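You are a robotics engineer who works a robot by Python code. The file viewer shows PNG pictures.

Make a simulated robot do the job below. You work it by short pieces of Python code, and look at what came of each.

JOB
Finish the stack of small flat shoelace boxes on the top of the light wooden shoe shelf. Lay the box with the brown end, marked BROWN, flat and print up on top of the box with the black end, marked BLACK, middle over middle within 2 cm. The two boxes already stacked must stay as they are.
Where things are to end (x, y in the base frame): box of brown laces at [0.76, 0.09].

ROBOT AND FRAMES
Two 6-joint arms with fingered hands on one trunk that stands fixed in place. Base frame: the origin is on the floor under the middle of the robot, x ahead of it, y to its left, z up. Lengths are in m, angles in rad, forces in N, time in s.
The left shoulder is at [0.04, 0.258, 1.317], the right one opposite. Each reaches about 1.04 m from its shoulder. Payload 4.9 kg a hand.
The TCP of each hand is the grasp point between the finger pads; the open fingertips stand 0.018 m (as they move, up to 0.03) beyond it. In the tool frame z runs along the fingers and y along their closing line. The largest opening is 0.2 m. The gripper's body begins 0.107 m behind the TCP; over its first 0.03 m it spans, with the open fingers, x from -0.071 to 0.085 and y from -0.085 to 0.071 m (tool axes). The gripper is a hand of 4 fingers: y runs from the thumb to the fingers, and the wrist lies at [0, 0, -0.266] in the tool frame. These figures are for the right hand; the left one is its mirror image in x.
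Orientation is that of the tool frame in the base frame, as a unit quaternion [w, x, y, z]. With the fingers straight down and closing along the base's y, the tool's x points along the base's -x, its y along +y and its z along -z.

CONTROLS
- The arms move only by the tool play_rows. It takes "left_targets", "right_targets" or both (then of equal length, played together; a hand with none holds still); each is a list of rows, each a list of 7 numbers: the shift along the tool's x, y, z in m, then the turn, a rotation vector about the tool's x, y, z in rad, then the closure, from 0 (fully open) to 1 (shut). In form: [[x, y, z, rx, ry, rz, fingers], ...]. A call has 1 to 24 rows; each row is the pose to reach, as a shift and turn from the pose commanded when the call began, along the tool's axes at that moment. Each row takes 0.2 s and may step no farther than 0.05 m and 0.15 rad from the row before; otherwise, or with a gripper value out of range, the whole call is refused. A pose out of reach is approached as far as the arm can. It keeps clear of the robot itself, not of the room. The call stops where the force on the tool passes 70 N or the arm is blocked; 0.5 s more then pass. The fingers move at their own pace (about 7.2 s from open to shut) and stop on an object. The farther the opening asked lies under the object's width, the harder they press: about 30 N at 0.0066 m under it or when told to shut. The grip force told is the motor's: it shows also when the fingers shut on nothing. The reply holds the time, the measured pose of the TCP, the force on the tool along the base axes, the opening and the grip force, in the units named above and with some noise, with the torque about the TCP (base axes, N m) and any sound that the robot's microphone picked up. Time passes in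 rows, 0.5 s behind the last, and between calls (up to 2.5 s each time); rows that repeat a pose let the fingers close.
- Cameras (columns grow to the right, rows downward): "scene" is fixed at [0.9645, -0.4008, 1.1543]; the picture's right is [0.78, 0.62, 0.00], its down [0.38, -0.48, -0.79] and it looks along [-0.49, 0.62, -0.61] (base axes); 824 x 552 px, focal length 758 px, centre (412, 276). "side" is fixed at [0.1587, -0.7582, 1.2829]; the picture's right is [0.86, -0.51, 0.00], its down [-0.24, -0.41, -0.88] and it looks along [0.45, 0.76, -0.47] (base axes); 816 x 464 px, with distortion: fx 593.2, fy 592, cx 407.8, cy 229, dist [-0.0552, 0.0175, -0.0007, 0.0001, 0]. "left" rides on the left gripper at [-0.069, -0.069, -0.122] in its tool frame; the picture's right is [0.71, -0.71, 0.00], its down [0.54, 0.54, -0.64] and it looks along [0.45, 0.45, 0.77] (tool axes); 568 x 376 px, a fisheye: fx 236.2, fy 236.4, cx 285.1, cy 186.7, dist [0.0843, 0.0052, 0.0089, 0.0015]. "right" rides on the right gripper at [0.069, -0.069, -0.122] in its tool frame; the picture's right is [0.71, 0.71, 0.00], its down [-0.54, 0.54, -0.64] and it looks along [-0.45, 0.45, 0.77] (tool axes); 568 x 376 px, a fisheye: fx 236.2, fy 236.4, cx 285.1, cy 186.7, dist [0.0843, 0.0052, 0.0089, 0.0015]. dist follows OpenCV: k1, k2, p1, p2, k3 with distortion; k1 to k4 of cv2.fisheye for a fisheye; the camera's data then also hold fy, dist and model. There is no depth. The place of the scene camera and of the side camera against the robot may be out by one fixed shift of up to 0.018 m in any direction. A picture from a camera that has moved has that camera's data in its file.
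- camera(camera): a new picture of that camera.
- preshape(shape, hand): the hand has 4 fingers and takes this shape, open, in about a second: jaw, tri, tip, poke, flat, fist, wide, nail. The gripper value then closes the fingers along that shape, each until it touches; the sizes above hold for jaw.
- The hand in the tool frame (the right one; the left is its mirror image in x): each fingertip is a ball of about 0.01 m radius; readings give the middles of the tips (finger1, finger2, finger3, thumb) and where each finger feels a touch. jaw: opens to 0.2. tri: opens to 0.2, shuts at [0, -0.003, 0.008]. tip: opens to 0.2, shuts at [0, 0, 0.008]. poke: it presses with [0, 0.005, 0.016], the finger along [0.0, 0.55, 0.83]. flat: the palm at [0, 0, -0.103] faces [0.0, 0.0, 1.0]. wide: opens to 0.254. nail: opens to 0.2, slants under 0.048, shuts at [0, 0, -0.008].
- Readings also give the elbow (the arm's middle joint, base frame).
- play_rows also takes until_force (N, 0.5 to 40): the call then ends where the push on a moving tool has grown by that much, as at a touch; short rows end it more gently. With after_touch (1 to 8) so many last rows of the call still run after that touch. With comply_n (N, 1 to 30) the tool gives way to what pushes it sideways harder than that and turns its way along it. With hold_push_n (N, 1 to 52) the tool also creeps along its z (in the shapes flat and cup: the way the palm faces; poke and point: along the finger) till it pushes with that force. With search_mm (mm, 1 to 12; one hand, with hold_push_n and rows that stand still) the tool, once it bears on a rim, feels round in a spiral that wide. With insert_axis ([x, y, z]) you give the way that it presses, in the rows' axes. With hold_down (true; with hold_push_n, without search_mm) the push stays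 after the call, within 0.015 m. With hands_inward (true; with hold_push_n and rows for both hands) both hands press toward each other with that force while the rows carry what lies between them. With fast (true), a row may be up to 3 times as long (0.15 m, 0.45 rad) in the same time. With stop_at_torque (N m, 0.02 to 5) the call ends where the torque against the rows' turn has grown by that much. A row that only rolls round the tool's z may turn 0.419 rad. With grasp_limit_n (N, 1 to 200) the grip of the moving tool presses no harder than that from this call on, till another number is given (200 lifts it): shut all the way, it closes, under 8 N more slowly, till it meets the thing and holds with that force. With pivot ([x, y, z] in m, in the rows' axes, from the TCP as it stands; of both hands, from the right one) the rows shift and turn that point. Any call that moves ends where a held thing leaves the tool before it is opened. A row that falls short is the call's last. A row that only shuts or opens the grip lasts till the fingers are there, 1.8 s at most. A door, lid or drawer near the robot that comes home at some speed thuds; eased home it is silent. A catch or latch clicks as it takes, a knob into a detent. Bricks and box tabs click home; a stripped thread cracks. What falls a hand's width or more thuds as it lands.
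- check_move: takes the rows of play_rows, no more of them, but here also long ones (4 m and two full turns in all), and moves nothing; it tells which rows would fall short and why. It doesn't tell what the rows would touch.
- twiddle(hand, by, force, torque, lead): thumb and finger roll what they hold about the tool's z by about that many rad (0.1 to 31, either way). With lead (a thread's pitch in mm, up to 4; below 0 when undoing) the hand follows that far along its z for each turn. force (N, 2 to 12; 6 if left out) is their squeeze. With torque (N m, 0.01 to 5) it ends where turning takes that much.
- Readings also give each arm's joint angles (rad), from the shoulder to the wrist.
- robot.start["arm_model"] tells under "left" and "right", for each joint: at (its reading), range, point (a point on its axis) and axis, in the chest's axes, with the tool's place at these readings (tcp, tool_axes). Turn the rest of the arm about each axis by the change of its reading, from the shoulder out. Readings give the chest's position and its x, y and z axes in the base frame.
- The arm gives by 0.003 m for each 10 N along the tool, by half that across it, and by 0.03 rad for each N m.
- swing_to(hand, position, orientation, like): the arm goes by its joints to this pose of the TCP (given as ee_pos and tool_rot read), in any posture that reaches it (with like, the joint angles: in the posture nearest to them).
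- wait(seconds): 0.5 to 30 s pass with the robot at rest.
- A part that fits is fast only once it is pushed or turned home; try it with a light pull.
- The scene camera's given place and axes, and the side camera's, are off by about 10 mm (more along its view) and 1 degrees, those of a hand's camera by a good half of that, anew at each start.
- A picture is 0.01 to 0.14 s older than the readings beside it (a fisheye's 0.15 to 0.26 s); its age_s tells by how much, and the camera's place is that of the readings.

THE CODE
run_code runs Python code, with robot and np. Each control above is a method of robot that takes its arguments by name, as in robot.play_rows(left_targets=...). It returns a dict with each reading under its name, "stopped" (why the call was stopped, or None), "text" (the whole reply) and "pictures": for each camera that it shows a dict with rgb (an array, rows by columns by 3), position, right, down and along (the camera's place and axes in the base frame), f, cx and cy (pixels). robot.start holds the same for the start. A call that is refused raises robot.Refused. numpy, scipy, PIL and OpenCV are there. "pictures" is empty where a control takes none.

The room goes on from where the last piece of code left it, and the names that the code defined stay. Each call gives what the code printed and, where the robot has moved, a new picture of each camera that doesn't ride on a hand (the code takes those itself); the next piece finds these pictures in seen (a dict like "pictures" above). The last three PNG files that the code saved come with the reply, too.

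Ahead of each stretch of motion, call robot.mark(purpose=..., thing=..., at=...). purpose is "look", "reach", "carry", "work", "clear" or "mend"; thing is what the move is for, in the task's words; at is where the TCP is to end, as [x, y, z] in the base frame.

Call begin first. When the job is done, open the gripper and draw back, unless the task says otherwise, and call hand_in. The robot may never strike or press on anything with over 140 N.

Request:
begin()

```text
The code runs in /workdir/runs/start0.
t: 0.0
left_ee_pos: [0.6001, 0.3336, 0.7804]
left_tool_rot: [0.0, -0.02, 1.0, 0.0]
left_force: [0.0, 0.2, -0.6]
left_torque: [0.0, -0.01, -0.02]
left_finger_gap: 0.1997
left_gripper_force: 0.2
left_shape: jaw
left_fingertips: [[-0.11, -0.0007, 0.008], [-0.0002, 0.1106, 0.0087], [0.1106, 0.0002, 0.0081], [-0.0009, -0.1098, 0.0076]]
left_joint angles: [0.374, 0.164, 0.0, 1.426, 0.974, -2.265, 2.403]
left_elbow: [0.2042, 0.3184, 0.9892]
right_ee_pos: [0.6364, -0.1832, 0.8683]
right_tool_rot: [-0.001, -0.019, 1.0, 0.0]
right_force: [-0.1, -0.1, -0.8]
right_torque: [0.01, 0.03, 0.02]
right_finger_gap: 0.1999
right_gripper_force: 0.1
right_shape: jaw
right_fingertips: [[0.109, 0.0002, 0.0089], [0.0003, 0.109, 0.0081], [-0.1093, -0.0008, 0.0083], [0.0003, -0.1099, 0.008]]
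right_joint angles: [0.532, -0.162, 0.0, 1.415, 1.972, 2.545, 0.539]
right_elbow: [0.2568, -0.1968, 1.0155]
chest position: [-0.0003, -0.0005, 1.3165]
chest axes: [[1.0, 0.0, 0.0], [0.0, 1.0, 0.0], [0.0, 0.0, 1.0]]
at 0 s; pictures: scene, side
```

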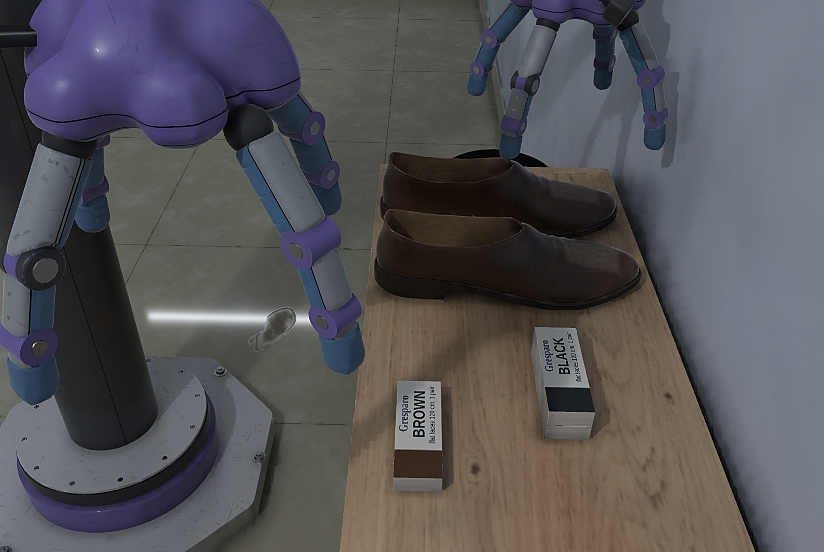

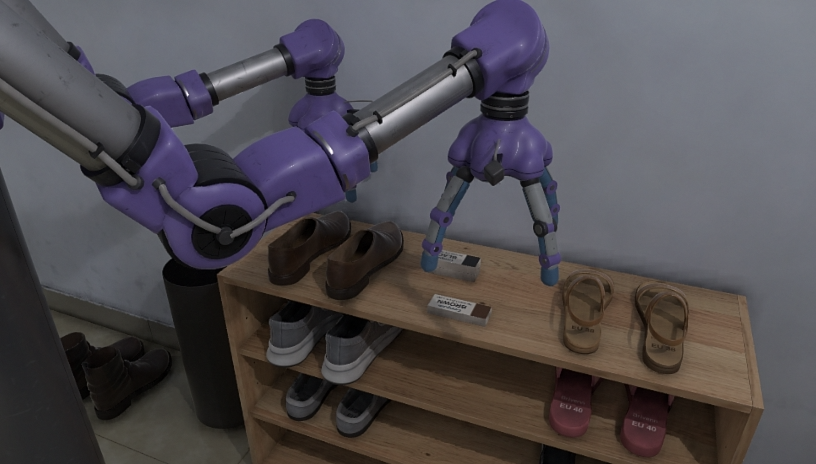

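```python
from PIL import Image
import cv2, json
print(robot.start.keys())
print(json.dumps(robot.start['arm_model'], default=str)[:3000])
P={}
for c in ['scene','side','right','left']:
    r=robot.camera(camera=c)
    P[c]=r['pictures'][c]
    print(c,{k:(v if k!='rgb' else v.shape) for k,v in P[c].items()})
def crop(p,box,s,name):
    im=Image.fromarray(p['rgb']).crop(box); im=im.resize((im.width*s,im.height*s),Image.BICUBIC); im.save(name)
crop(P['scene'],(370,300,630,510),5,'a.png')
crop(P['side'],(405,230,525,340),9,'b.png')
crop(P['right'],(0,0,568,376),2,'c.png')
```

```text
dict_keys(['stopped', 'text', 't', 'left_ee_pos', 'left_tool_rot', 'left_force', 'left_torque', 'left_finger_gap', 'left_gripper_force', 'left_shape', 'left_fingertips', 'left_joint angles', 'left_elbow', 'right_ee_pos', 'right_tool_rot', 'right_force', 'right_torque', 'right_finger_gap', 'right_gripper_force', 'right_shape', 'right_fingertips', 'right_joint angles', 'right_elbow', 'chest position', 'chest axes', 'pictures', 'arm_model'])
{"left": {"at": [0.37437, 0.16336, 0.0, 1.42611, 0.97372, -2.26474, 2.40262], "range": [[-1.15192, 2.96706], [-0.40143, 2.56563], [0.0, 0.0], [0.03491, 2.51327], [-2.86234, 2.86234], [-2.86234, 2.86234], [-3.00197, 3.00197]], "point": [[0.04, 0.1817, 0.0], [0.04, 0.2581, 0.0], [0.0804, 0.2763, -0.1028], [0.2051, 0.3188, -0.3307], [0.3363, 0.327, -0.333], [0.5995, 0.3334, -0.271], [0.5995, 0.3334, -0.326]], "axis": [[0.0, -1.0, 0.0], [0.9308, 0.0, 0.3656], [0.0, 0.0, 0.0], [0.0594, -0.9867, -0.1513], [-0.9731, -0.0234, -0.2294], [-0.6173, -0.6074, 0.5001], [0.0, -0.0001, 1.0]], "slides": [false, false, false, false, false, false, false], "tcp": [0.5995, 0.3334, -0.5367], "tool_axes": [[-0.9993, -0.0383, 0.0], [-0.0383, 0.9993, 0.0001], [0.0, 0.0001, -1.0]]},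 "right": {"at": [0.5318, -0.16214, 0.0, 1.41616, 1.9717, 2.54469, 0.53983], "range": [[-1.15192, 2.96706], [-0.40143, 2.56563], [0.0, 0.0], [0.03491, 2.51327], [-2.86234, 2.86234], [-2.86234, 2.86234], [-3.00197, 3.00197]], "point": [[0.04, -0.1817, 0.0], [0.04, -0.2581, 0.0], [0.096, -0.24, -0.0952], [0.255, -0.1978, -0.3008], [0.385, -0.1895, -0.2838], [0.6363, -0.1827, -0.1837], [0.6363, -0.1827, -0.2387]], "axis": [[0.0, -1.0, 0.0], [-0.8619, 0.0, -0.507], [0.0, 0.0, 0.0], [0.0819, -0.9869, -0.1392], [0.9287, 0.0249, 0.37], [0.7252, 0.4732, -0.5002], [0.0, 0.0, -1.0]], "slides": [false, false, false, false, false, false, false], "tcp": [0.6363, -0.1827, -0.4494], "tool_axes": [[-0.9993, -0.0383, 0.0], [-0.0383, 0.9993, 0.0], [0.0, 0.0, -1.0]]}}
scene {'position': array([ 0.9645, -0.4008,  1.1543]), 'right': array([0.7845, 0.6201, 0.    ]), 'down': array([ 0.3791, -0.4796, -0.7914]), 'along': array([-0.4908,  0.6209, -0.6113]), 'f': 758.3, 'cx': 412.0, 'cy': 276.0, 'age_s': 0.038, 'rgb': (552, 824, 3)}
side {'position': array([ 0.1587, -0.7582,  1.2829]), 'right': array([ 0.8608, -0.509 ,  0.    ]), 'down': array([-0.2406, -0.4068, -0.8812]), 'along': array([ 0.4486,  0.7585, -0.4727]), 'f': 593.2, 'cx': 407.8, 'cy': 229.0, 'fy': 592.0, 'dist': array([-0.0552,  0.0175, -0.0007,  0.0001,  0.    ]), 'model': 'radial', 'age_s': 0.028, 'rgb': (464, 816, 3)}
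right {'position': array([ 0.5711, -0.2517,  0.9902]), 'right': array([-7.335e-01,  6.796e-01,  1.000e-04]), 'down': array([0.521 , 0.5622, 0.6422]), 'along': array([ 0.4364,  0.4712, -0.7665]), 'f': 236.2, 'cx': 285.1, 'cy': 186.7, 'fy': 236.4, 'dist': array([0.0843, 0.0052, 0.0089, 0.0015]), 'model': 'fisheye', 'age_s': 0.225, 'rgb': (376, 568, 3)}
left {'position': array([0.6696, 0.2666, 0.9033]), 'right': array([-0.6795, -0.7337, -0.0014]), 'down': array([-0.5629,  0.5202,  0.6423]), 'along': array([-0.4705,  0.4372, -0.7665]), 'f': 236.2, 'cx': 285.1, 'cy': 186.7, 'fy': 236.4, 'dist': array([0.0843, 0.0052, 0.0089, 0.0015]), 'model': 'fisheye', 'age_s': 0.218, 'rgb': (376, 568, 3)}
at 0 s; pictures: a.png, b.png, c.png
```

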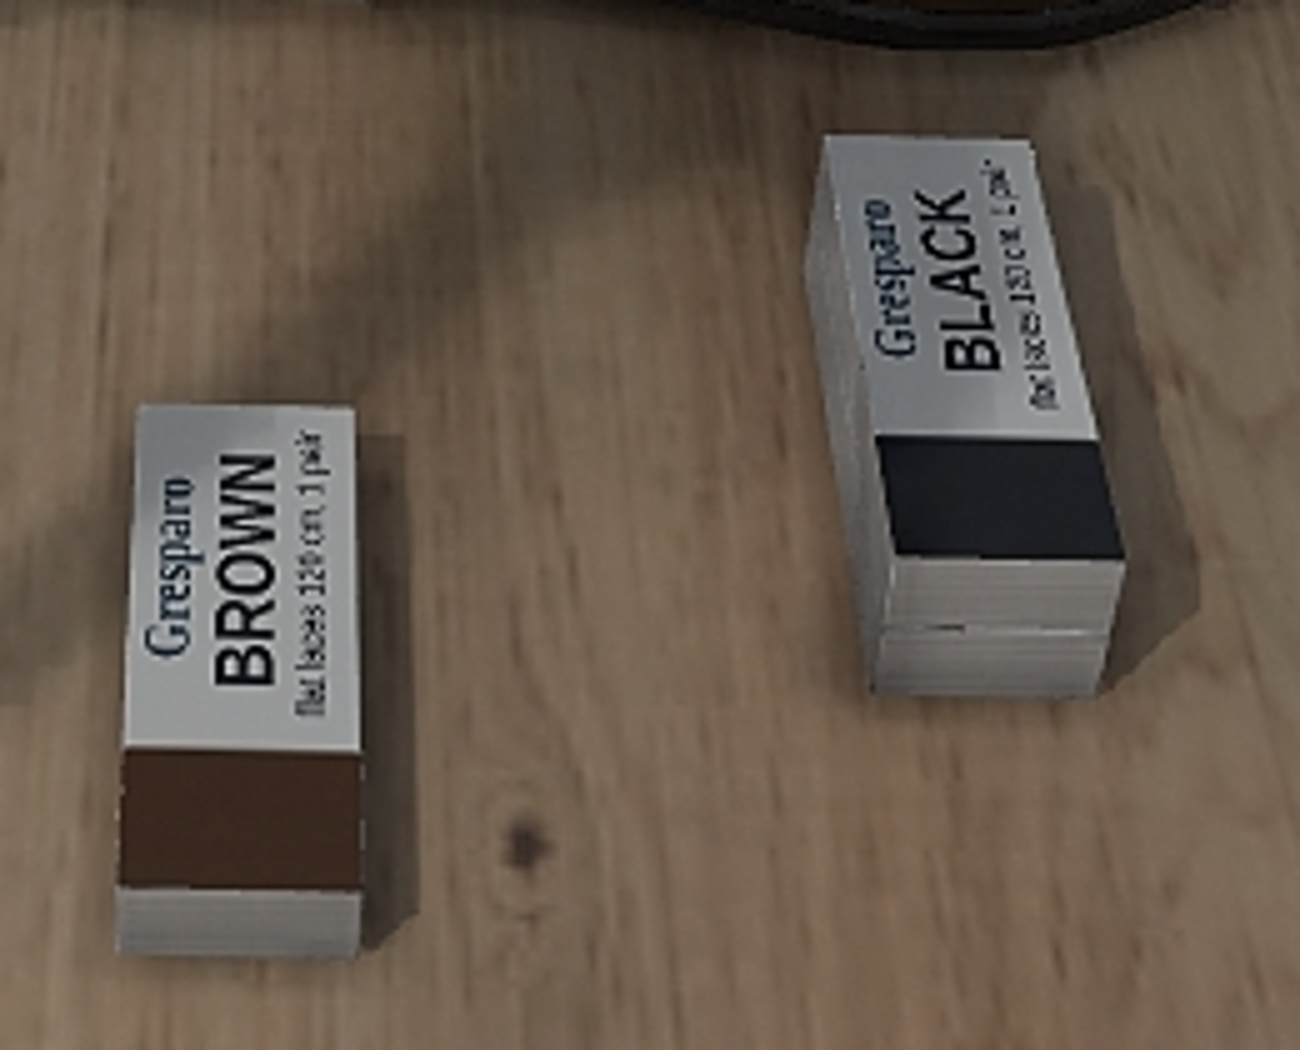

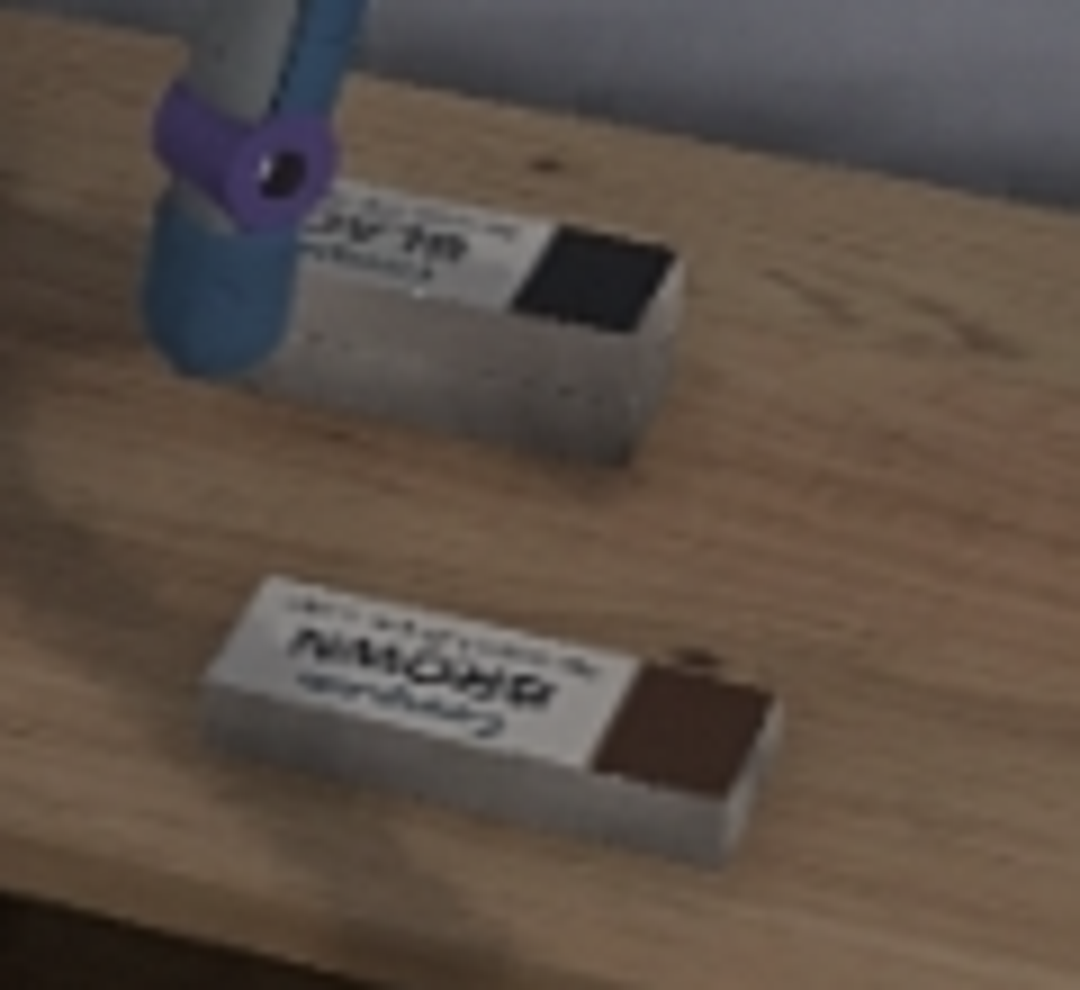

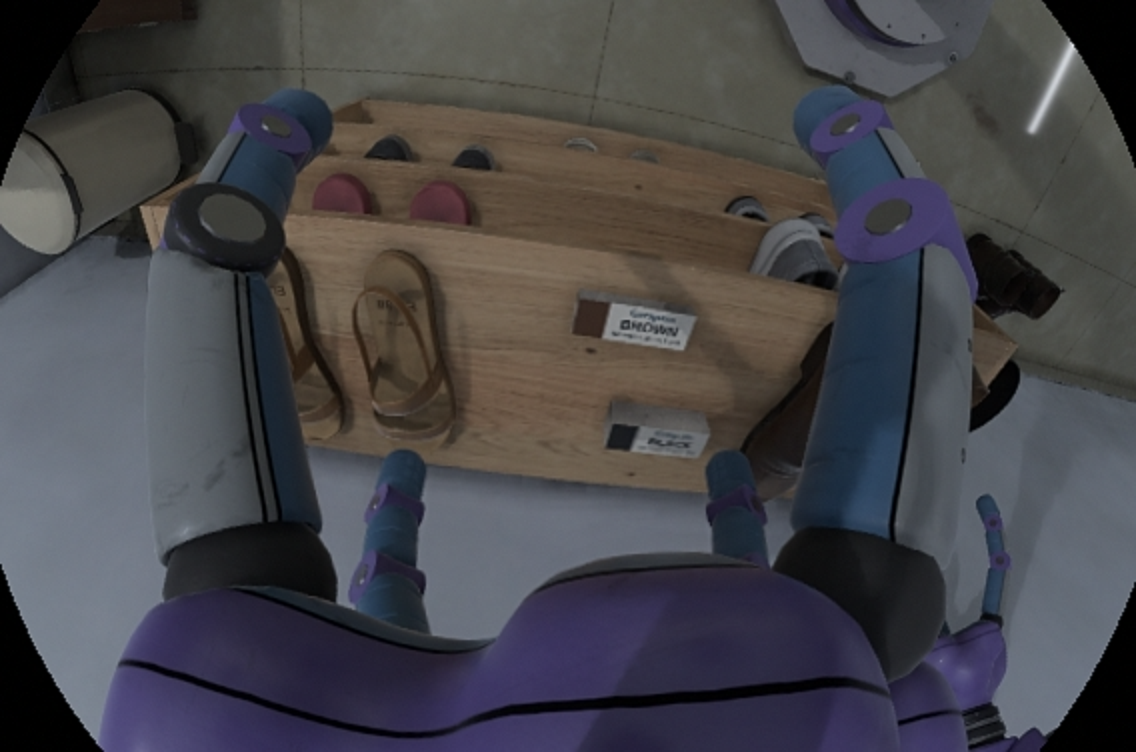

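```python
def ray(p,uv):
    K=np.array([[p['f'],0,p['cx']],[0,p.get('fy',p['f']),p['cy']],[0,0,1.]])
    pt=np.array([[uv]],float)
    if p.get('model')=='fisheye': n=cv2.fisheye.undistortPoints(pt,K,np.array(p['dist'],float))[0,0]
    elif 'dist' in p: n=cv2.undistortPoints(pt,K,np.array(p['dist'],float))[0,0]
    else: n=np.array([(uv[0]-p['cx'])/p['f'],(uv[1]-p['cy'])/p['f']])
    d=n[0]*p['right']+n[1]*p['down']+p['along']
    return np.array(p['position']),d/np.linalg.norm(d)
def proj(p,X):
    K=np.array([[p['f'],0,p['cx']],[0,p.get('fy',p['f']),p['cy']],[0,0,1.]])
    X=np.atleast_2d(X).astype(float)
    c=(X-p['position'])@np.array([p['right'],p['down'],p['along']]).T
    if p.get('model')=='fisheye': return cv2.fisheye.projectPoints(c[None],np.zeros(3),np.zeros(3),K,np.array(p['dist'],float))[0][0]
    return cv2.projectPoints(c,np.zeros(3),np.zeros(3),K,np.array(p.get('dist',np.zeros(5)),float))[0][:,0]
def tri(rs):
    A=np.zeros((3,3));b=np.zeros(3)
    for o,d in rs:
        M=np.eye(3)-np.outer(d,d);A+=M;b+=M@o
    X=np.linalg.solve(A,b)
    return X,[np.linalg.norm(np.cross(X-o,d)) for o,d in rs]
def onz(p,uv,z):
    o,d=ray(p,uv);return o+d*(z-o[2])/d[2]
np.set_printoptions(precision=4,suppress=True)
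sc=lambda x,y:(370+x/5-.5,300+y/5-.5)
sd=lambda x,y:(405+x/9-.5,230+y/9-.5)
pts={'br_wn':(sc(139,404),sd(203,682)),'br_wf':(sc(355,408),sd(270,573)),'br_cf':(sc(362,891),sd(779,690)),'br_cn':(sc(117,886),sd(726,797)),
'br_cn_bot':(sc(118,953),sd(722,862)),
'bk_cf':(sc(1126,561),sd(679,248)),'bk_cn':(sc(895,556),sd(632,334)),'bk_cn_bot':(sc(874,692),sd(626,465))}
for k,(a,b) in pts.items(): print(k,*tri([ray(P['scene'],a),ray(P['side'],b)]))
crop(P['right'],(275,135,375,245),10,'c.png')
crop(P['left'],(0,0,568,376),2,'b.png')
```

```text
br_wn [ 0.642  -0.0136  0.6457] [np.float64(0.003103280856795186), np.float64(0.0031032808567952735)]
br_wf [0.6742 0.0109 0.6462] [np.float64(0.003638102322085352), np.float64(0.0036381023220851487)]
br_cf [ 0.7407 -0.0766  0.6462] [np.float64(0.0035127815911712625), np.float64(0.003512781591171378)]
br_cn [ 0.7089 -0.1011  0.647 ] [np.float64(0.003664427887070911), np.float64(0.003664427887070909)]
br_cn_bot [ 0.7093 -0.1015  0.6307] [np.float64(0.004108510200615808), np.float64(0.004108510200615882)]
bk_cf [0.81   0.0517 0.6626] [np.float64(0.004134011206689321), np.float64(0.00413401120668925)]
bk_cn [0.7784 0.0268 0.6634] [np.float64(0.0038412407635610543), np.float64(0.0038412407635611224)]
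bk_cn_bot [0.7789 0.0261 0.6292] [np.float64(0.004127296646436283), np.float64(0.004127296646436361)]
at 0 s; pictures: c.png, b.png
```

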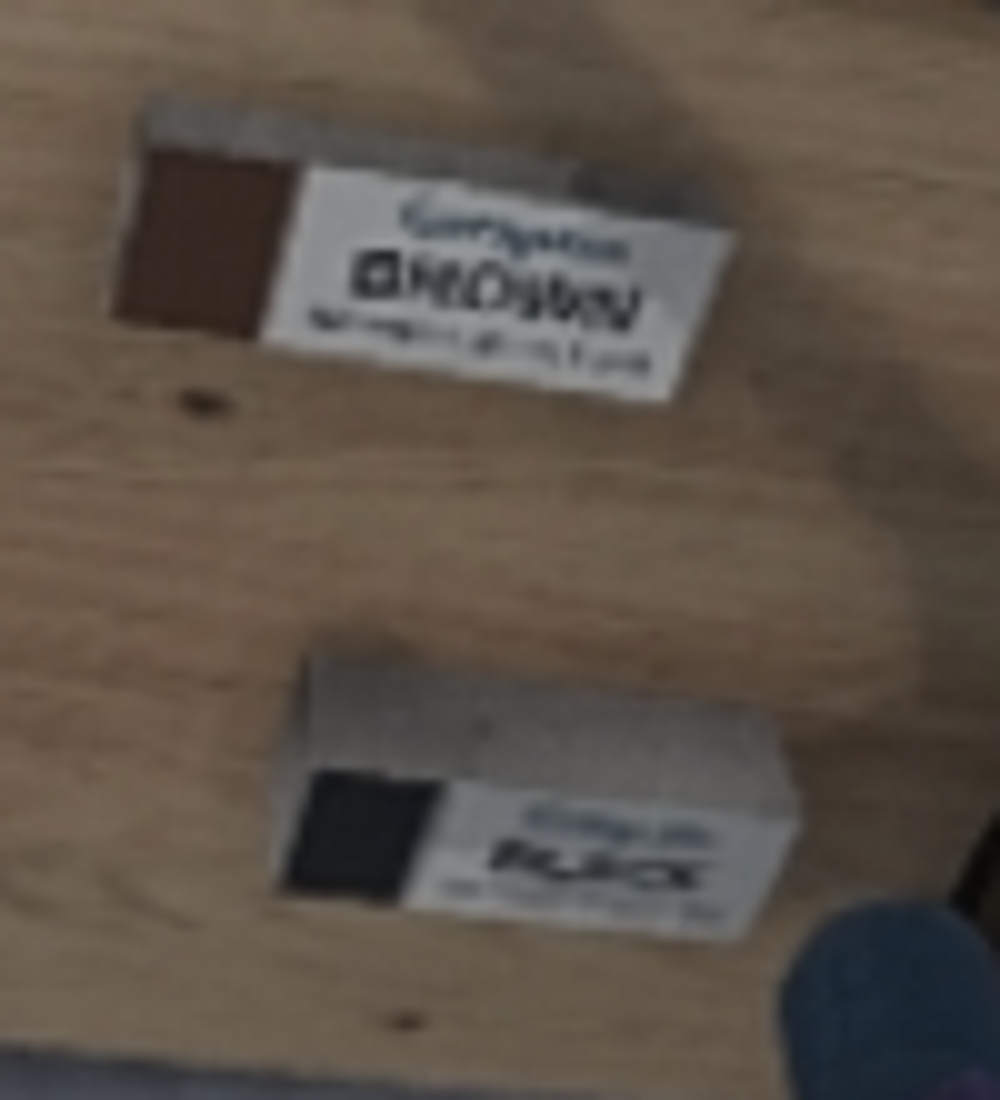

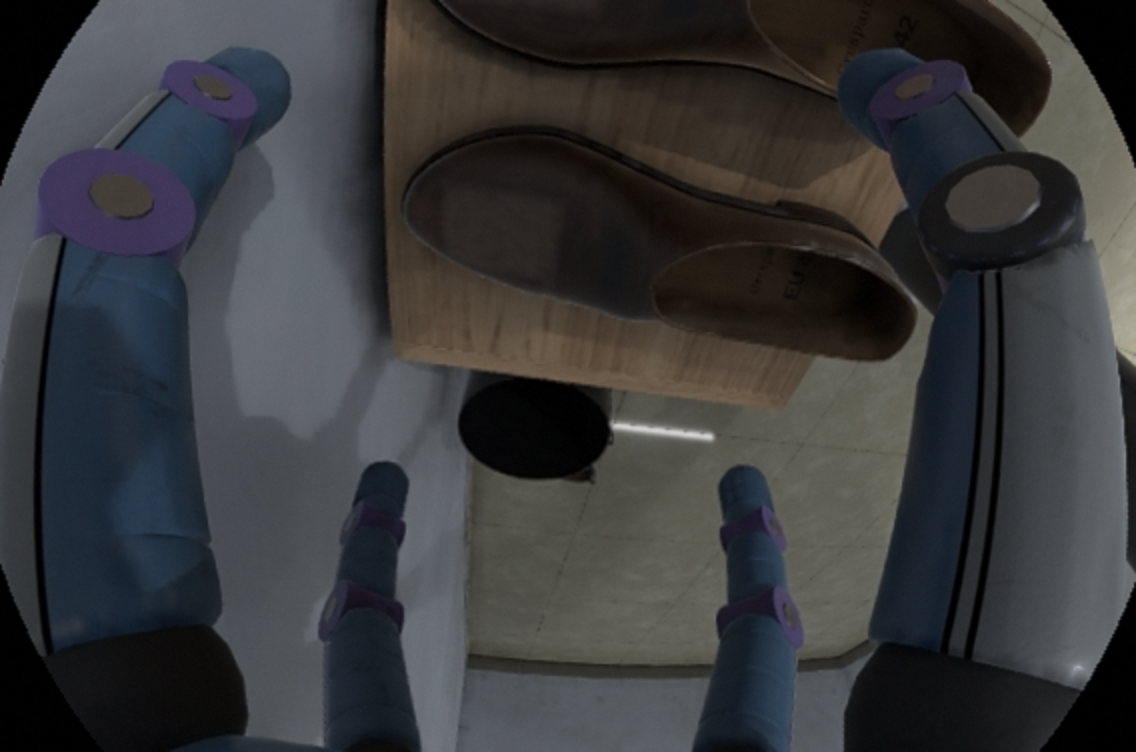

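```python
from scipy.spatial.transform import Rotation as Rot
from PIL import ImageDraw
def Rq(q): return Rot.from_quat([q[1],q[2],q[3],q[0]]).as_matrix()
S=robot.start
tips={}
for h in ['right','left']:
    R=Rq(S[h+'_tool_rot']); sgn=1 if h=='right' else -1
    nom=np.array([[.11*sgn,0,.008],[0,.11,.008],[-.11*sgn,0,.008],[0,-.11,.008]])
    tips[h]=np.array(S[h+'_ee_pos'])+nom@R.T
tiles=[];meta=[]
for c in ['scene','side','right']:
    for h in ['right','left']:
        uv=proj(P[c],tips[h])
        for i,(u,v) in enumerate(uv):
            H,W=P[c]['rgb'].shape[:2]
            if not(0<u<W and 0<v<H): continue
            x0,y0=int(u)-35,int(v)-35
            im=Image.fromarray(P[c]['rgb']).crop((x0,y0,x0+70,y0+70)).resize((280,280),Image.BICUBIC)
            im=Image.fromarray(np.clip(np.array(im)*1.6,0,255).astype(np.uint8))
            d=ImageDraw.Draw(im);cx,cy=(u-x0+.5)*4,(v-y0+.5)*4
            r=4*P[c]['f']*.01/np.linalg.norm(tips[h][i]-P[c]['position'])
            d.ellipse((cx-r,cy-r,cx+r,cy+r),outline='red');d.text((2,2),f'{c} {h}{i}',fill='yellow')
            tiles.append(im);meta.append((c,h,i,x0,y0,u,v))
n=len(tiles);sheet=Image.new('RGB',(280*6,280*((n+5)//6)))
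for k,t in enumerate(tiles): sheet.paste(t,(280*(k%6),280*(k//6)))
sheet.save('a.png')
for k,m in enumerate(meta):print(k,m)
rc=lambda x,y:(275+x/10-.5,135+y/10-.5)
rp={'br_wn':rc(738,232),'br_wf':rc(670,404),'br_cf':rc(108,319),'br_cn':rc(143,146),'bk_cf':rc(277,892),'bk_cn':rc(312,768),'br_cn_bot':rc(148,92),'bk_cn_bot':rc(312,652)}
for k,(a,b) in pts.items(): print(k,tri([ray(P['scene'],a),ray(P['right'],rp[k])])[0],tri([ray(P['side'],b),ray(P['right'],rp[k])])[0], onz(P['right'],rp[k],tri([ray(P['scene'],a),ray(P['side'],b)])[0][2]))
```

```text
0 ('scene', 'right', 0, 73, 189, np.float64(108.01626795525021), np.float64(224.32511991203418))
1 ('scene', 'right', 1, 297, 171, np.float64(332.0423236876562), np.float64(206.04768798548258))
2 ('scene', 'right', 2, 316, 319, np.float64(351.9112262587724), np.float64(354.14776369696153))
3 ('scene', 'right', 3, 26, 349, np.float64(61.696681716785065), np.float64(384.86807509465206))
4 ('scene', 'left', 0, 616, 103, np.float64(651.8885375058412), np.float64(138.11917165023044))
5 ('scene', 'left', 1, 566, 45, np.float64(601.221113379796), np.float64(80.09646291304813))
6 ('scene', 'left', 2, 443, 53, np.float64(478.4498261232121), np.float64(88.23237396752486))
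7 ('scene', 'left', 3, 476, 113, np.float64(511.6225664613469), np.float64(148.8906218770323))
8 ('side', 'right', 0, 392, 232, np.float64(427.14702754746475), np.float64(267.21342790927713))
9 ('side', 'right', 1, 410, 181, np.float64(445.3379036653427), np.float64(216.1912327979508))
10 ('side', 'right', 2, 511, 191, np.float64(546.0502513078401), np.float64(226.1014625769859))
11 ('side', 'right', 3, 509, 245, np.float64(544.7478170132324), np.float64(280.6048950788187))
12 ('side', 'left', 0, 335, 136, np.float64(370.3493204439717), np.float64(171.30249260849118))
13 ('side', 'left', 1, 269, 130, np.float64(304.458248690903), np.float64(165.8550204575916))
14 ('side', 'left', 2, 242, 158, np.float64(277.2338727605194), np.float64(193.86403929748843))
15 ('side', 'left', 3, 314, 165, np.float64(349.8002896977748), np.float64(200.64237979466617))
16 ('right', 'right', 0, 388, 24, np.float64(423.2352298528509), np.float64(59.41856725251746))
17 ('right', 'right', 1, 332, 204, np.float64(367.2868099347289), np.float64(239.1456481749936))
18 ('right', 'right', 2, 165, 203, np.float64(200.21837917299075), np.float64(238.85102063974205))
19 ('right', 'right', 3, 108, 24, np.float64(143.0304203318511), np.float64(59.952550295925505))
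20 ('right', 'left', 0, 373, 260, np.float64(408.0108633848492), np.float64(295.3839670567097))
21 ('right', 'left', 1, 424, 252, np.float64(459.31182047159587), np.float64(287.9217261229096))
22 ('right', 'left', 2, 458, 218, np.float64(493.71872091399143), np.float64(253.1660260987992))
23 ('right', 'left', 3, 401, 225, np.float64(436.9327181316078), np.float64(260.3979716890467))
br_wn [ 0.641  -0.0123  0.6417] [ 0.639  -0.0162  0.6511] [ 0.6404 -0.0131  0.6457]
br_wf [0.6726 0.0129 0.6401] [0.6677 0.0031 0.6562] [0.6711 0.0098 0.6462]
br_cf [ 0.7383 -0.0723  0.6371] [ 0.7322 -0.08    0.6548] [ 0.7348 -0.0744  0.6462]
br_cn [ 0.7074 -0.0976  0.6406] [ 0.7053 -0.0996  0.6511] [ 0.7059 -0.097   0.647 ]
br_cn_bot [ 0.7068 -0.0968  0.6213] [ 0.7035 -0.1009  0.6368] [ 0.7043 -0.0971  0.6307]
bk_cf [0.8079 0.058  0.6509] [0.7805 0.0207 0.6918] [0.8001 0.0484 0.6626]
bk_cn [0.7763 0.0314 0.6534] [0.7568 0.0039 0.6864] [0.7704 0.0238 0.6634]
bk_cn_bot [0.7758 0.0338 0.6159] [0.7583 0.0072 0.6513] [0.7691 0.0256 0.6292]
at 0 s; pictures: a.png
```

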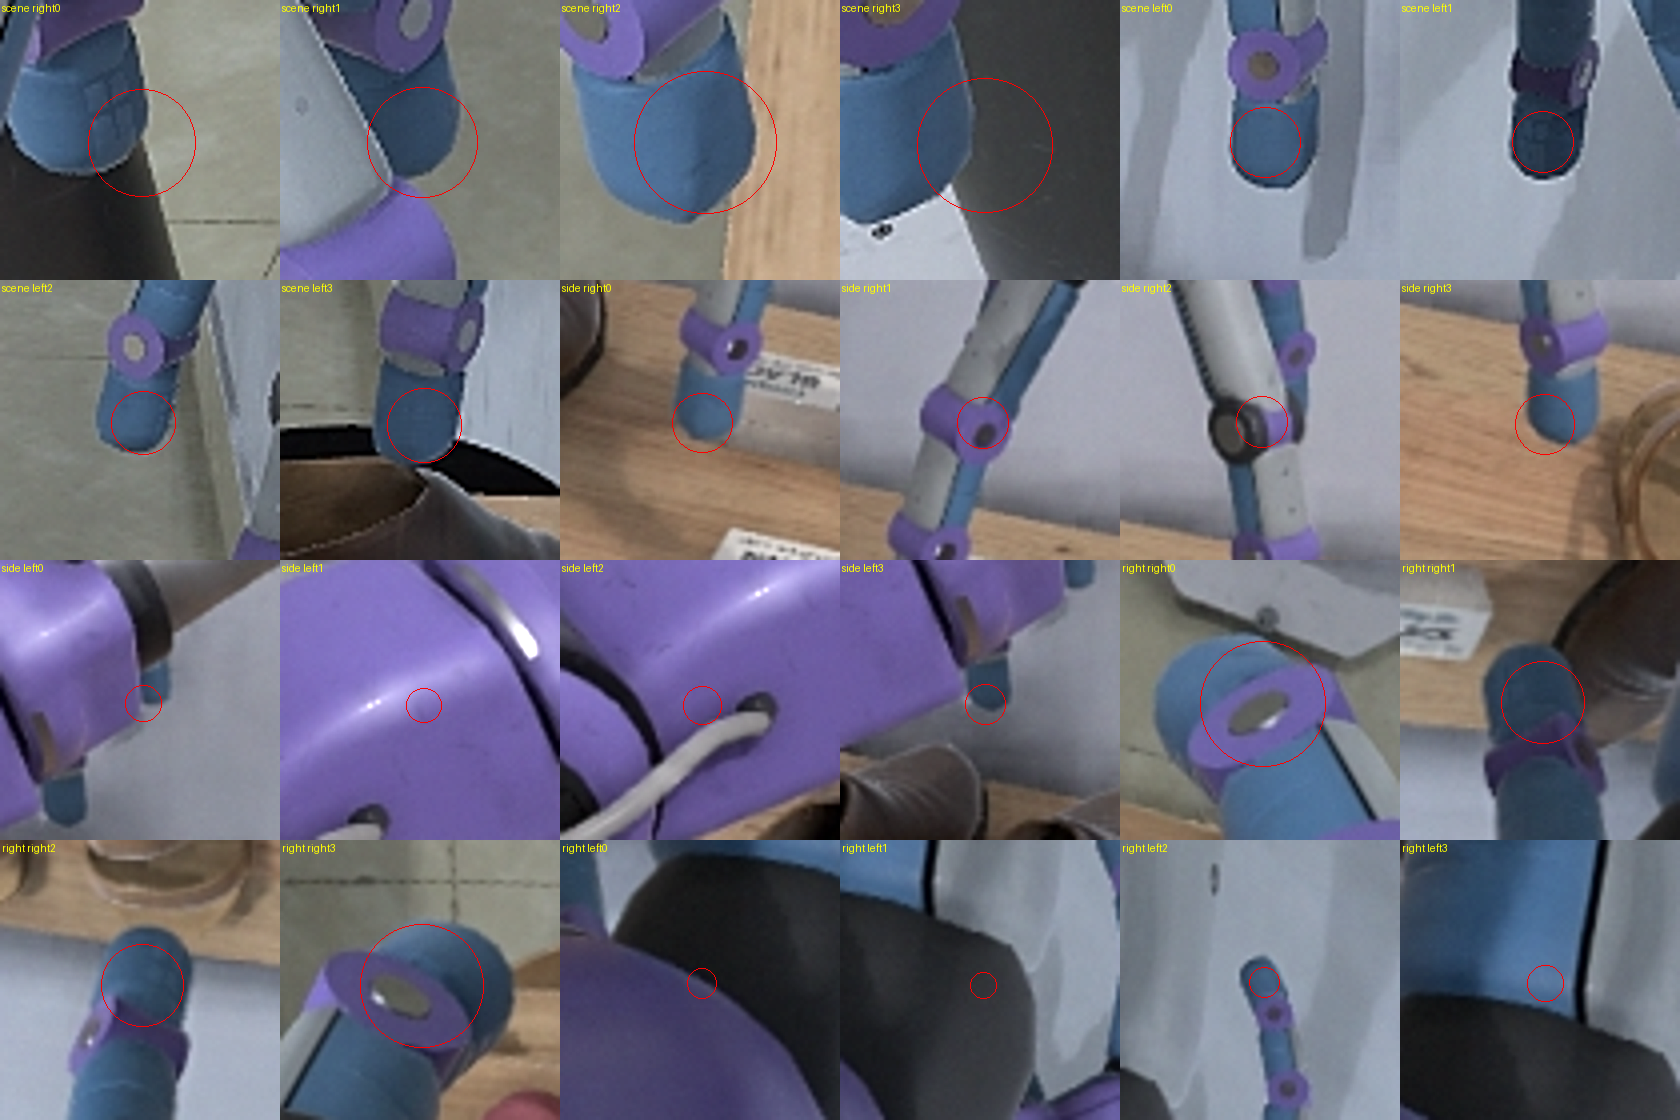

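```python
from scipy.optimize import least_squares
tobs={0:(80,115),1:(122,120),2:(112,143),3:(35,135),4:(155,148),5:(145,146),6:(132,138),7:(135,146),8:(148,130),11:(164,130),15:(149,130),12:(150,125),16:(102,140),17:(128,128),18:(148,130),19:(168,145),22:(140,135)}
known=[]
for k,(x,y) in tobs.items():
    c,h,i,x0,y0,_,_=meta[k]
    dist=np.linalg.norm(tips[h][i]-P[c]['position'])
    known.append((c,P[c],tips[h][i],np.array([x0+x/4-.5,y0+y/4-.5]),np.hypot(.7,P[c]['f']*(.002 if c!='right' else .004)/dist)))
obs=[]
for k,(a,b) in pts.items(): obs+= [('scene',P['scene'],k,a,.4),('side',P['side'],k,b,.6),('right',P['right'],k,rp[k],.5)]
obs+=[('scene',P['scene'],'bk_wn',sc(825,135),.4),('scene',P['scene'],'bk_wf',sc(1030,140),.4),('scene',P['scene'],'br_cf_bot',sc(358,957),.6),('scene',P['scene'],'bk_cf_bot',sc(1098,697),.8),
('right',P['right'],'bk_wn',rc(800,820),.6),('right',P['right'],'bk_wf',rc(742,942),.5)]
def adj(p,d):
    q=dict(p);A=np.array([p['right'],p['down'],p['along']]).T
    q['position']=p['position']+A@d[:3]
    B=A@Rot.from_rotvec(d[3:]).as_matrix();q['right'],q['down'],q['along']=B.T
    return q
def corner(b,k):
    z0,L,W,H=b[6:10]
    x,y,a=b[0:3] if k[:2]=='br' else b[3:6]
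    f=np.array([np.cos(a),np.sin(a)]);w=np.array([-f[1],f[0]])
    xy=np.array([x,y])+(1 if k[3]=='w' else -1)*L/2*w+(1 if k[4]=='f' else -1)*W/2*f
    z=z0 if k.endswith('bot') else z0+H*(1 if k[:2]=='br' else 2)
    return np.r_[xy,z]
ci={'scene':10,'side':16,'right':22}
def res(x):
    r=[]
    for c,p,X,uv,s in known: r+=list((proj(adj(p,x[ci[c]:ci[c]+6]),X)[0]-uv)/s)
    for c,p,k,uv,s in obs: r+=list((proj(adj(p,x[ci[c]:ci[c]+6]),corner(x,k))[0]-uv)/s)
    for c,i in ci.items():
        r+=list(x[i:i+3]/(.01 if c!='right' else .004))+list(x[i+3:i+6]/(.012 if c!='right' else .007))
    r+=list((x[3:5]-[.76,.09])/.004)
    return np.array(r)
x0=np.r_[.691,-.045,.65,.761,.085,.66,.63,.11,.04,.017,np.zeros(18)]
sol=least_squares(res,x0,x_scale=.01);X=sol.x
sdv=np.sqrt(np.diag(np.linalg.inv(sol.jac.T@sol.jac)))
print(X[:10],sdv[:10],X[10:].reshape(3,6),2*sol.cost,len(sol.fun),sep='\n')
sca=adj(P['scene'],X[10:16])
f=np.array([np.cos(X[5]),np.sin(X[5]),0]);w=np.array([-f[1],f[0],0]);B=np.r_[X[3:5],0]
for n,uv in dict(back1=(610,170),back2=(752,548),front=(341,548),shoe=(570,309),heel=(420,299)).items():
    p=onz(sca,uv,X[6]);print(n,p,(p-B)@f,(p-B)@w)
print((np.r_[X[:2],0]-B)@f,(np.r_[X[:2],0]-B)@w)
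```

```text
[ 0.6905 -0.0363  0.6541  0.7588  0.0904  0.6527  0.621   0.1094  0.0396
  0.0173]
[0.0011 0.0012 0.0039 0.001  0.0017 0.0045 0.0017 0.0005 0.0003 0.0002]
[[ 0.0023  0.0055  0.0178  0.0084  0.0033 -0.0091]
 [-0.0005  0.0007  0.0096 -0.0054 -0.0024  0.0021]
 [ 0.0014  0.0016 -0.0054 -0.0011 -0.0012  0.0015]]
26.228178209444845
114
back1 [0.6003 0.5115 0.621 ] 0.12990233559494854 0.43078053711947595
back2 [0.9577 0.0405 0.621 ] 0.1277129803534257 -0.1604677171576221
front [ 0.7111 -0.1581  0.621 ] -0.18877289518819362 -0.16840503181202693
shoe [0.7063 0.2076 0.621 ] 0.02948708195567322 0.12494824302360988
heel [0.571  0.1195 0.621 ] -0.1314609327791667 0.13709733940670432
-0.13119554852274165 -0.05918517559474107
at 0 s; pictures: none, as the robot has not moved
```

```python
def Rdown(a):
    y=np.array([np.cos(a),np.sin(a),0]);z=np.array([0,0,-1.]);return np.array([np.cross(y,z),y,z]).T
cmd={'p':np.array([.6363,-.1829,.8677]),'a':np.arctan2(.9993,-.0383)}
def rows_for(path):
    R0=Rdown(cmd['a'])
    return [[float(v) for v in np.r_[R0.T@(np.array(p)-cmd['p']),Rot.from_matrix(R0.T@Rdown(a)).as_rotvec(),g]] for p,a,g in path]
def play(path,**k):
    r=robot.play_rows(right_targets=rows_for(path),**k)
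    if r['stopped'] is None: cmd['p']=np.array(path[-1][0],float)
    else: cmd['p']=np.array(r['right_ee_pos'])
    cmd['a']=path[-1][1]
    print('stopped:',r['stopped']);print('\n'.join(l for l in r['text'].split('\n') if not l.startswith(('left','chest'))))
    return r
ease=lambda t:(1-np.cos(np.pi*t))/2
def bez(Pn,t):
    Pn=[np.array(p,float) for p in Pn]
    while len(Pn)>1: Pn=[(1-t)*a+t*b for a,b in zip(Pn,Pn[1:])]
    return Pn[0]
pre=np.array([X[0],X[1],.690]);n=13
path=[(bez([cmd['p'],pre+[0,0,.08],pre],ease(i/n)),cmd['a']+(X[2]-cmd['a'])*ease(i/n),.32) for i in range(1,n+1)]
ck=robot.check_move(right_targets=rows_for(path+[(pre-[0,0,.05],X[2],.32),(np.r_[X[3:5],.71],X[5],.32),(np.r_[X[3:5],.675],X[5],.32)]))
print(ck['text'])
```

```text
right hand would fall short: row 5, 6, 7, 8, 9, 10, 11, 12, 13, 14, 15, 16 (row 5: the arm would meet the robot's body; short by 0.033 m and 0.105 rad; no clear posture reaches the last pose from here)
right fingertips at the last pose, as now bent (base frame): [[0.693, 0.177, 0.667], [0.845, 0.157, 0.667], [0.825, 0.004, 0.667], [0.671, 0.024, 0.667]]
at 0 s; pictures: scene, side
```

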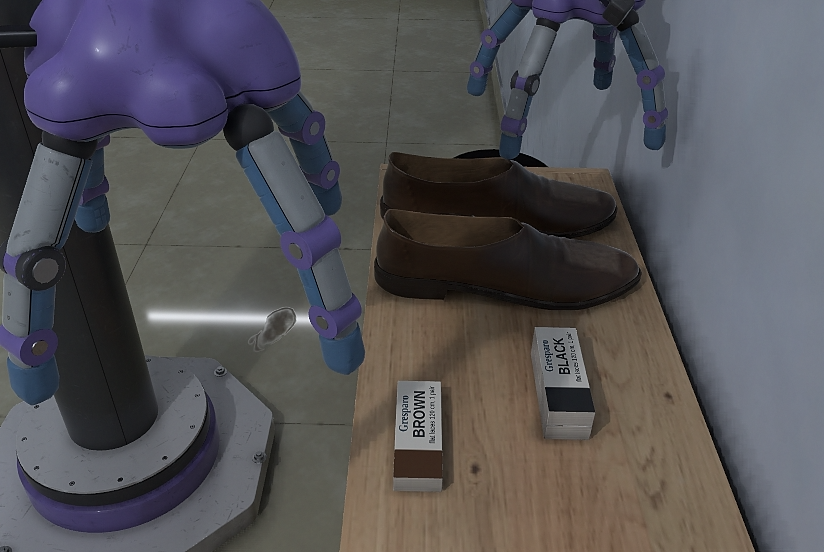

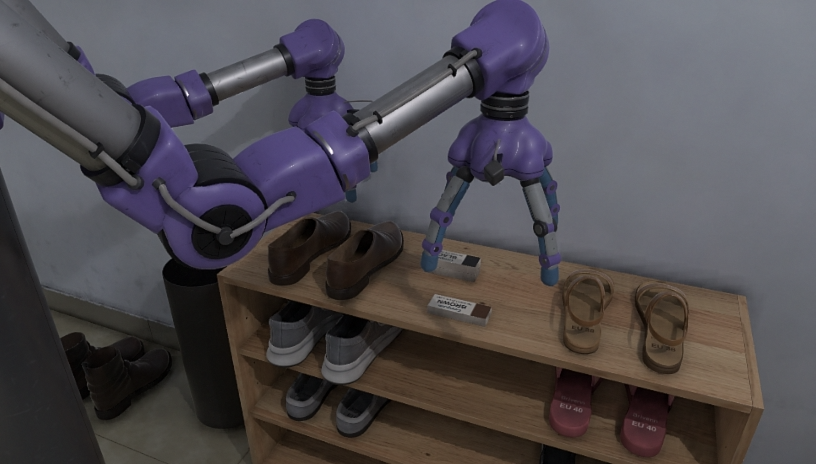

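```python
AM=S['arm_model'];CH=np.array([0,0,1.317])
def fk(h,q,allp=False):
    m=AM[h];R=np.eye(3);t=np.zeros(3);ps=[]
    for i in range(7):
        ax=np.array(m['axis'][i]);pt=np.array(m['point'][i])
        ps.append(R@pt+t+CH)
        if np.linalg.norm(ax)<.5: continue
        Ri=Rot.from_rotvec(ax/np.linalg.norm(ax)*(q[i]-m['at'][i])).as_matrix()
        t=t+R@(pt-Ri@pt);R=R@Ri
    p=R@np.array(m['tcp'])+t+CH;Rt=R@np.array(m['tool_axes']).T
    return (p,Rt,np.array(ps)) if allp else (p,Rt)
idx=[0,1,3,4,5,6]
def ik(h,p,R,q0):
    rg=np.array(AM[h]['range'])[idx]
    def f(v):
        q=np.zeros(7);q[idx]=v;a,b=fk(h,q);return np.r_[a-p,.3*Rot.from_matrix(R.T@b).as_rotvec()]
    s=least_squares(f,np.clip(np.array(q0)[idx],rg[:,0]+1e-4,rg[:,1]-1e-4),bounds=(rg[:,0],rg[:,1]),max_nfev=60)
    q=np.zeros(7);q[idx]=s.x;return q,np.linalg.norm(s.fun)
rng=np.random.default_rng(0)
def allik(h,p,R,n=14):
    rg=np.array(AM[h]['range']);out=[]
    for k in range(n):
        q,e=ik(h,p,R,AM[h]['at'] if k==0 else rng.uniform(rg[:,0],rg[:,1]))
        if e<1e-3 and not any(np.abs(q-o).max()<.05 for o in out): out.append(q)
    return out
G=np.r_[X[:2],.641];T=np.r_[X[3:5],.676]
for h in ['left','right']:
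    for nm,p in [('grasp',G),('place',T)]:
        for a in [X[2],X[2]+np.pi/2]:
            print(h,nm,round(a,2),ik(h,p,Rdown(a),AM[h]['at']))
        for q in allik(h,p,Rdown(X[2]+np.pi/2)): print('    ',q,fk(h,q,True)[2][3])
```

```text
left grasp 0.65 (array([ 0.9002, -0.364 ,  0.    ,  0.1697,  0.0891, -1.2189,  1.3905]), np.float64(0.03988076381316754))
left grasp 2.22 (array([ 0.9002, -0.364 ,  0.    ,  0.1697,  0.0891, -1.2189,  2.9614]), np.float64(0.03986179778858955))
left place 0.65 (array([ 0.9862, -0.2033,  0.    ,  0.1697,  0.2343, -1.2743,  1.2262]), np.float64(0.04304775190726386))
left place 2.22 (array([ 0.9862, -0.2033,  0.    ,  0.1697,  0.2343, -1.2744,  2.797 ]), np.float64(0.04302771510787664))
right grasp 0.65 (array([ 0.9092, -0.2805,  0.    ,  0.1697,  2.6042,  1.2509,  2.4508]), np.float64(0.02130747984992389))
right grasp 2.22 (array([ 0.9092, -0.2805,  0.    ,  0.1697,  2.6042,  1.2509,  0.88  ]), np.float64(0.02130747985542669))
right place 0.65 (array([ 0.9666, -0.4014,  0.    ,  0.1695,  2.577 ,  1.1939,  2.5863]), np.float64(0.08661615597550684))
right place 2.22 (array([ 0.9667, -0.4014,  0.    ,  0.1693,  2.577 ,  1.1939,  1.0155]), np.float64(0.08661615313226453))
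at 0 s; pictures: none, as the robot has not moved
```

```python
ez=np.array([0,0,1.])
start={h:(np.array(AM[h]['tcp'])+CH,np.array(AM[h]['tool_axes']).T) for h in AM}
def rel(p0,R0,path): return [[float(v) for v in np.r_[R0.T@(np.array(p)-p0),Rot.from_matrix(R0.T@R).as_rotvec(),g]] for p,R,g in path]
def chk(h,path): return robot.check_move(**{h+'_targets':rel(*start[h],path)})['text'].split('\n')[0]
for th in [20,24,28,32,36,42]:
    R=Rot.from_rotvec(-w*np.radians(th)).as_matrix()@Rdown(X[2]+np.pi/2)
    g=np.r_[X[:2],X[6]+.012]-R[:,2]*.008;t=np.r_[X[3:5],X[6]+.047]-R[:,2]*.008
    print('right',th,R[:,2]);print('  ',*ik('right',g,R,AM['right']['at']));print('  ',*ik('right',t,R,AM['right']['at']))
    print('  ',chk('right',[(g+.06*ez,R,.3),(g,R,.3),(g+.06*ez,R,.3),(t+.02*ez,R,.3),(t,R,.3)]))
for th in [10,15,20,25,30]:
    R=Rot.from_rotvec(-f*np.radians(th)).as_matrix()@Rdown(X[2])
    g=np.r_[X[:2],X[6]+.012]-R[:,2]*.008;t=np.r_[X[3:5],X[6]+.047]-R[:,2]*.008
    print('left',th,R[:,2]);print('  ',*ik('left',g,R,AM['left']['at']));print('  ',*ik('left',t,R,AM['left']['at']))
    print('  ',chk('left',[(t+.06*ez,R,.3),(t,R,.3),(g+.06*ez,R,.3),(g,R,.3)]))
```

```text
right 20 [ 0.2717  0.2077 -0.9397]
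   [ 0.5085 -0.2472  0.      0.8002  2.7741  1.2009  0.6911] 5.666266258224939e-11
   [ 0.9175 -0.3692  0.      0.1697  2.7873  0.8713  1.0226] 0.03023802753427234
   right hand would fall short: row 1, 2, 3, 4, 5 (row 1: the arm would meet the robot's body; short by 0.168 m and 0.524 rad; no clear posture reaches the last pose from here)
right 24 [ 0.3231  0.247  -0.9135]
   [ 0.4516 -0.2379  0.      0.872   2.844   1.1494  0.664 ] 7.500511325339875e-10
   [ 0.9039 -0.3609  0.      0.1696  2.8457  0.7978  1.0087] 0.020692303309898564
   right hand would fall short: row 1, 2, 3, 4, 5 (row 1: the arm would meet the robot's body; short by 0.172 m and 0.559 rad; no clear posture reaches the last pose from here)
right 28 [ 0.373   0.2851 -0.8829]
   [ 0.3953 -0.2443  0.      0.9445  2.8623  1.1057  0.6633] 0.009475528717866305
   [ 0.8496 -0.3596  0.      0.2405  2.8623  0.7625  0.9953] 0.013138312053650975
   right hand would fall short: row 1, 2, 3, 4, 5 (row 1: the arm would meet the robot's body; short by 0.174 m and 0.593 rad; no clear posture reaches the last pose from here)
right 32 [ 0.421   0.3218 -0.848 ]
   [ 0.3463 -0.2569  0.      1.004   2.8623  1.0589  0.6765] 0.02244700899909057
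   [ 0.7566 -0.3622  0.      0.3774  2.8623  0.7563  0.9674] 0.01259813677205394
   right hand would fall short: row 1, 2, 3, 4, 5 (row 1: the arm would meet the robot's body; short by 0.176 m and 0.646 rad; no clear posture reaches the last pose from here)
right 36 [ 0.467  0.357 -0.809]
   [ 0.3043 -0.2703  0.      1.0493  2.8623  1.005   0.6952] 0.035796441253192424
   [ 0.6703 -0.3682  0.      0.4985  2.8623  0.7355  0.9494] 0.018277478460552877
   right hand would fall short: row 1, 2, 3, 4, 5 (row 1: the arm would meet the robot's body; short by 0.178 m and 0.681 rad; no clear posture reaches the last pose from here)
right 42 [ 0.5316  0.4064 -0.7431]
   [ 0.2517 -0.2907  0.      1.0954  2.8623  0.9105  0.7341] 0.0562007070807326
   [ 0.582  -0.3803  0.      0.6019  2.8623  0.6587  0.9617] 0.031460643297656056
   right hand would fall short: row 1, 2, 3, 4, 5 (row 1: the arm would meet the robot's body; short by 0.181 m and 0.768 rad; no clear posture reaches the last pose from here)
left 10 [ 0.1055 -0.138  -0.9848]
   [ 0.8845 -0.3317  0.      0.1697  0.1686 -1.0788  1.2559] 0.013491161703582132
   [ 0.9716 -0.1646  0.      0.1697  0.3517 -1.1572  1.0837] 0.019814225082370997
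   left hand would fall short: row 2, 3, 4 (row 2: the arm is stretched; short by 0.053 m and 0.0 rad; no clear posture reaches the last pose from here)
left 15 [ 0.1572 -0.2056 -0.9659]
   [ 0.8736 -0.3132  0.      0.1697  0.2258 -1.0065  1.1703] 0.0017093049218826072
   [ 0.961  -0.1435  0.      0.1698  0.4272 -1.0999  0.9968] 0.009726667371543556
   left hand would fall short: row 2, 3, 4 (row 2: the arm is stretched; short by 0.024 m and 0.0 rad; no clear posture reaches the last pose from here)
left 20 [ 0.2077 -0.2717 -0.9397]
   [ 0.6804 -0.3025  0.      0.4952  0.3011 -1.1001  1.1132] 1.2055007616947693e-09
   [ 0.9478 -0.1213  0.      0.1698  0.517  -1.0448  0.8973] 0.0009104190519862779
   left hand would fall short: row 3, 4 (row 3: the arm would meet the robot's body; short by 0.047 m and 0.0 rad; no clear posture reaches the last pose from here)
left 25 [ 0.2567 -0.3358 -0.9063]
   [ 0.5892 -0.2875  0.      0.6288  0.3774 -1.0834  1.031 ] 5.145211316562369e-13
   [ 0.7842 -0.1018  0.      0.4493  0.6169 -1.1315  0.8808] 2.0418455957363853e-13
   left hand would fall short: row 3, 4 (row 3: the arm would meet the robot's body; short by 0.049 m and 0.0 rad; no clear posture reaches the last pose from here)
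left 30 [ 0.3037 -0.3972 -0.866 ]
   [ 0.5249 -0.2699  0.      0.7095  0.4637 -1.0426  0.9382] 7.31636168233447e-09
   [ 0.7108 -0.081   0.      0.5507  0.7154 -1.1185  0.8119] 6.118010470824681e-10
   left hand would fall short: row 3, 4 (row 3: the arm would meet the robot's body; short by 0.048 m and 0.0 rad; no clear posture reaches the last pose from here)
at 0 s; pictures: scene, side
```

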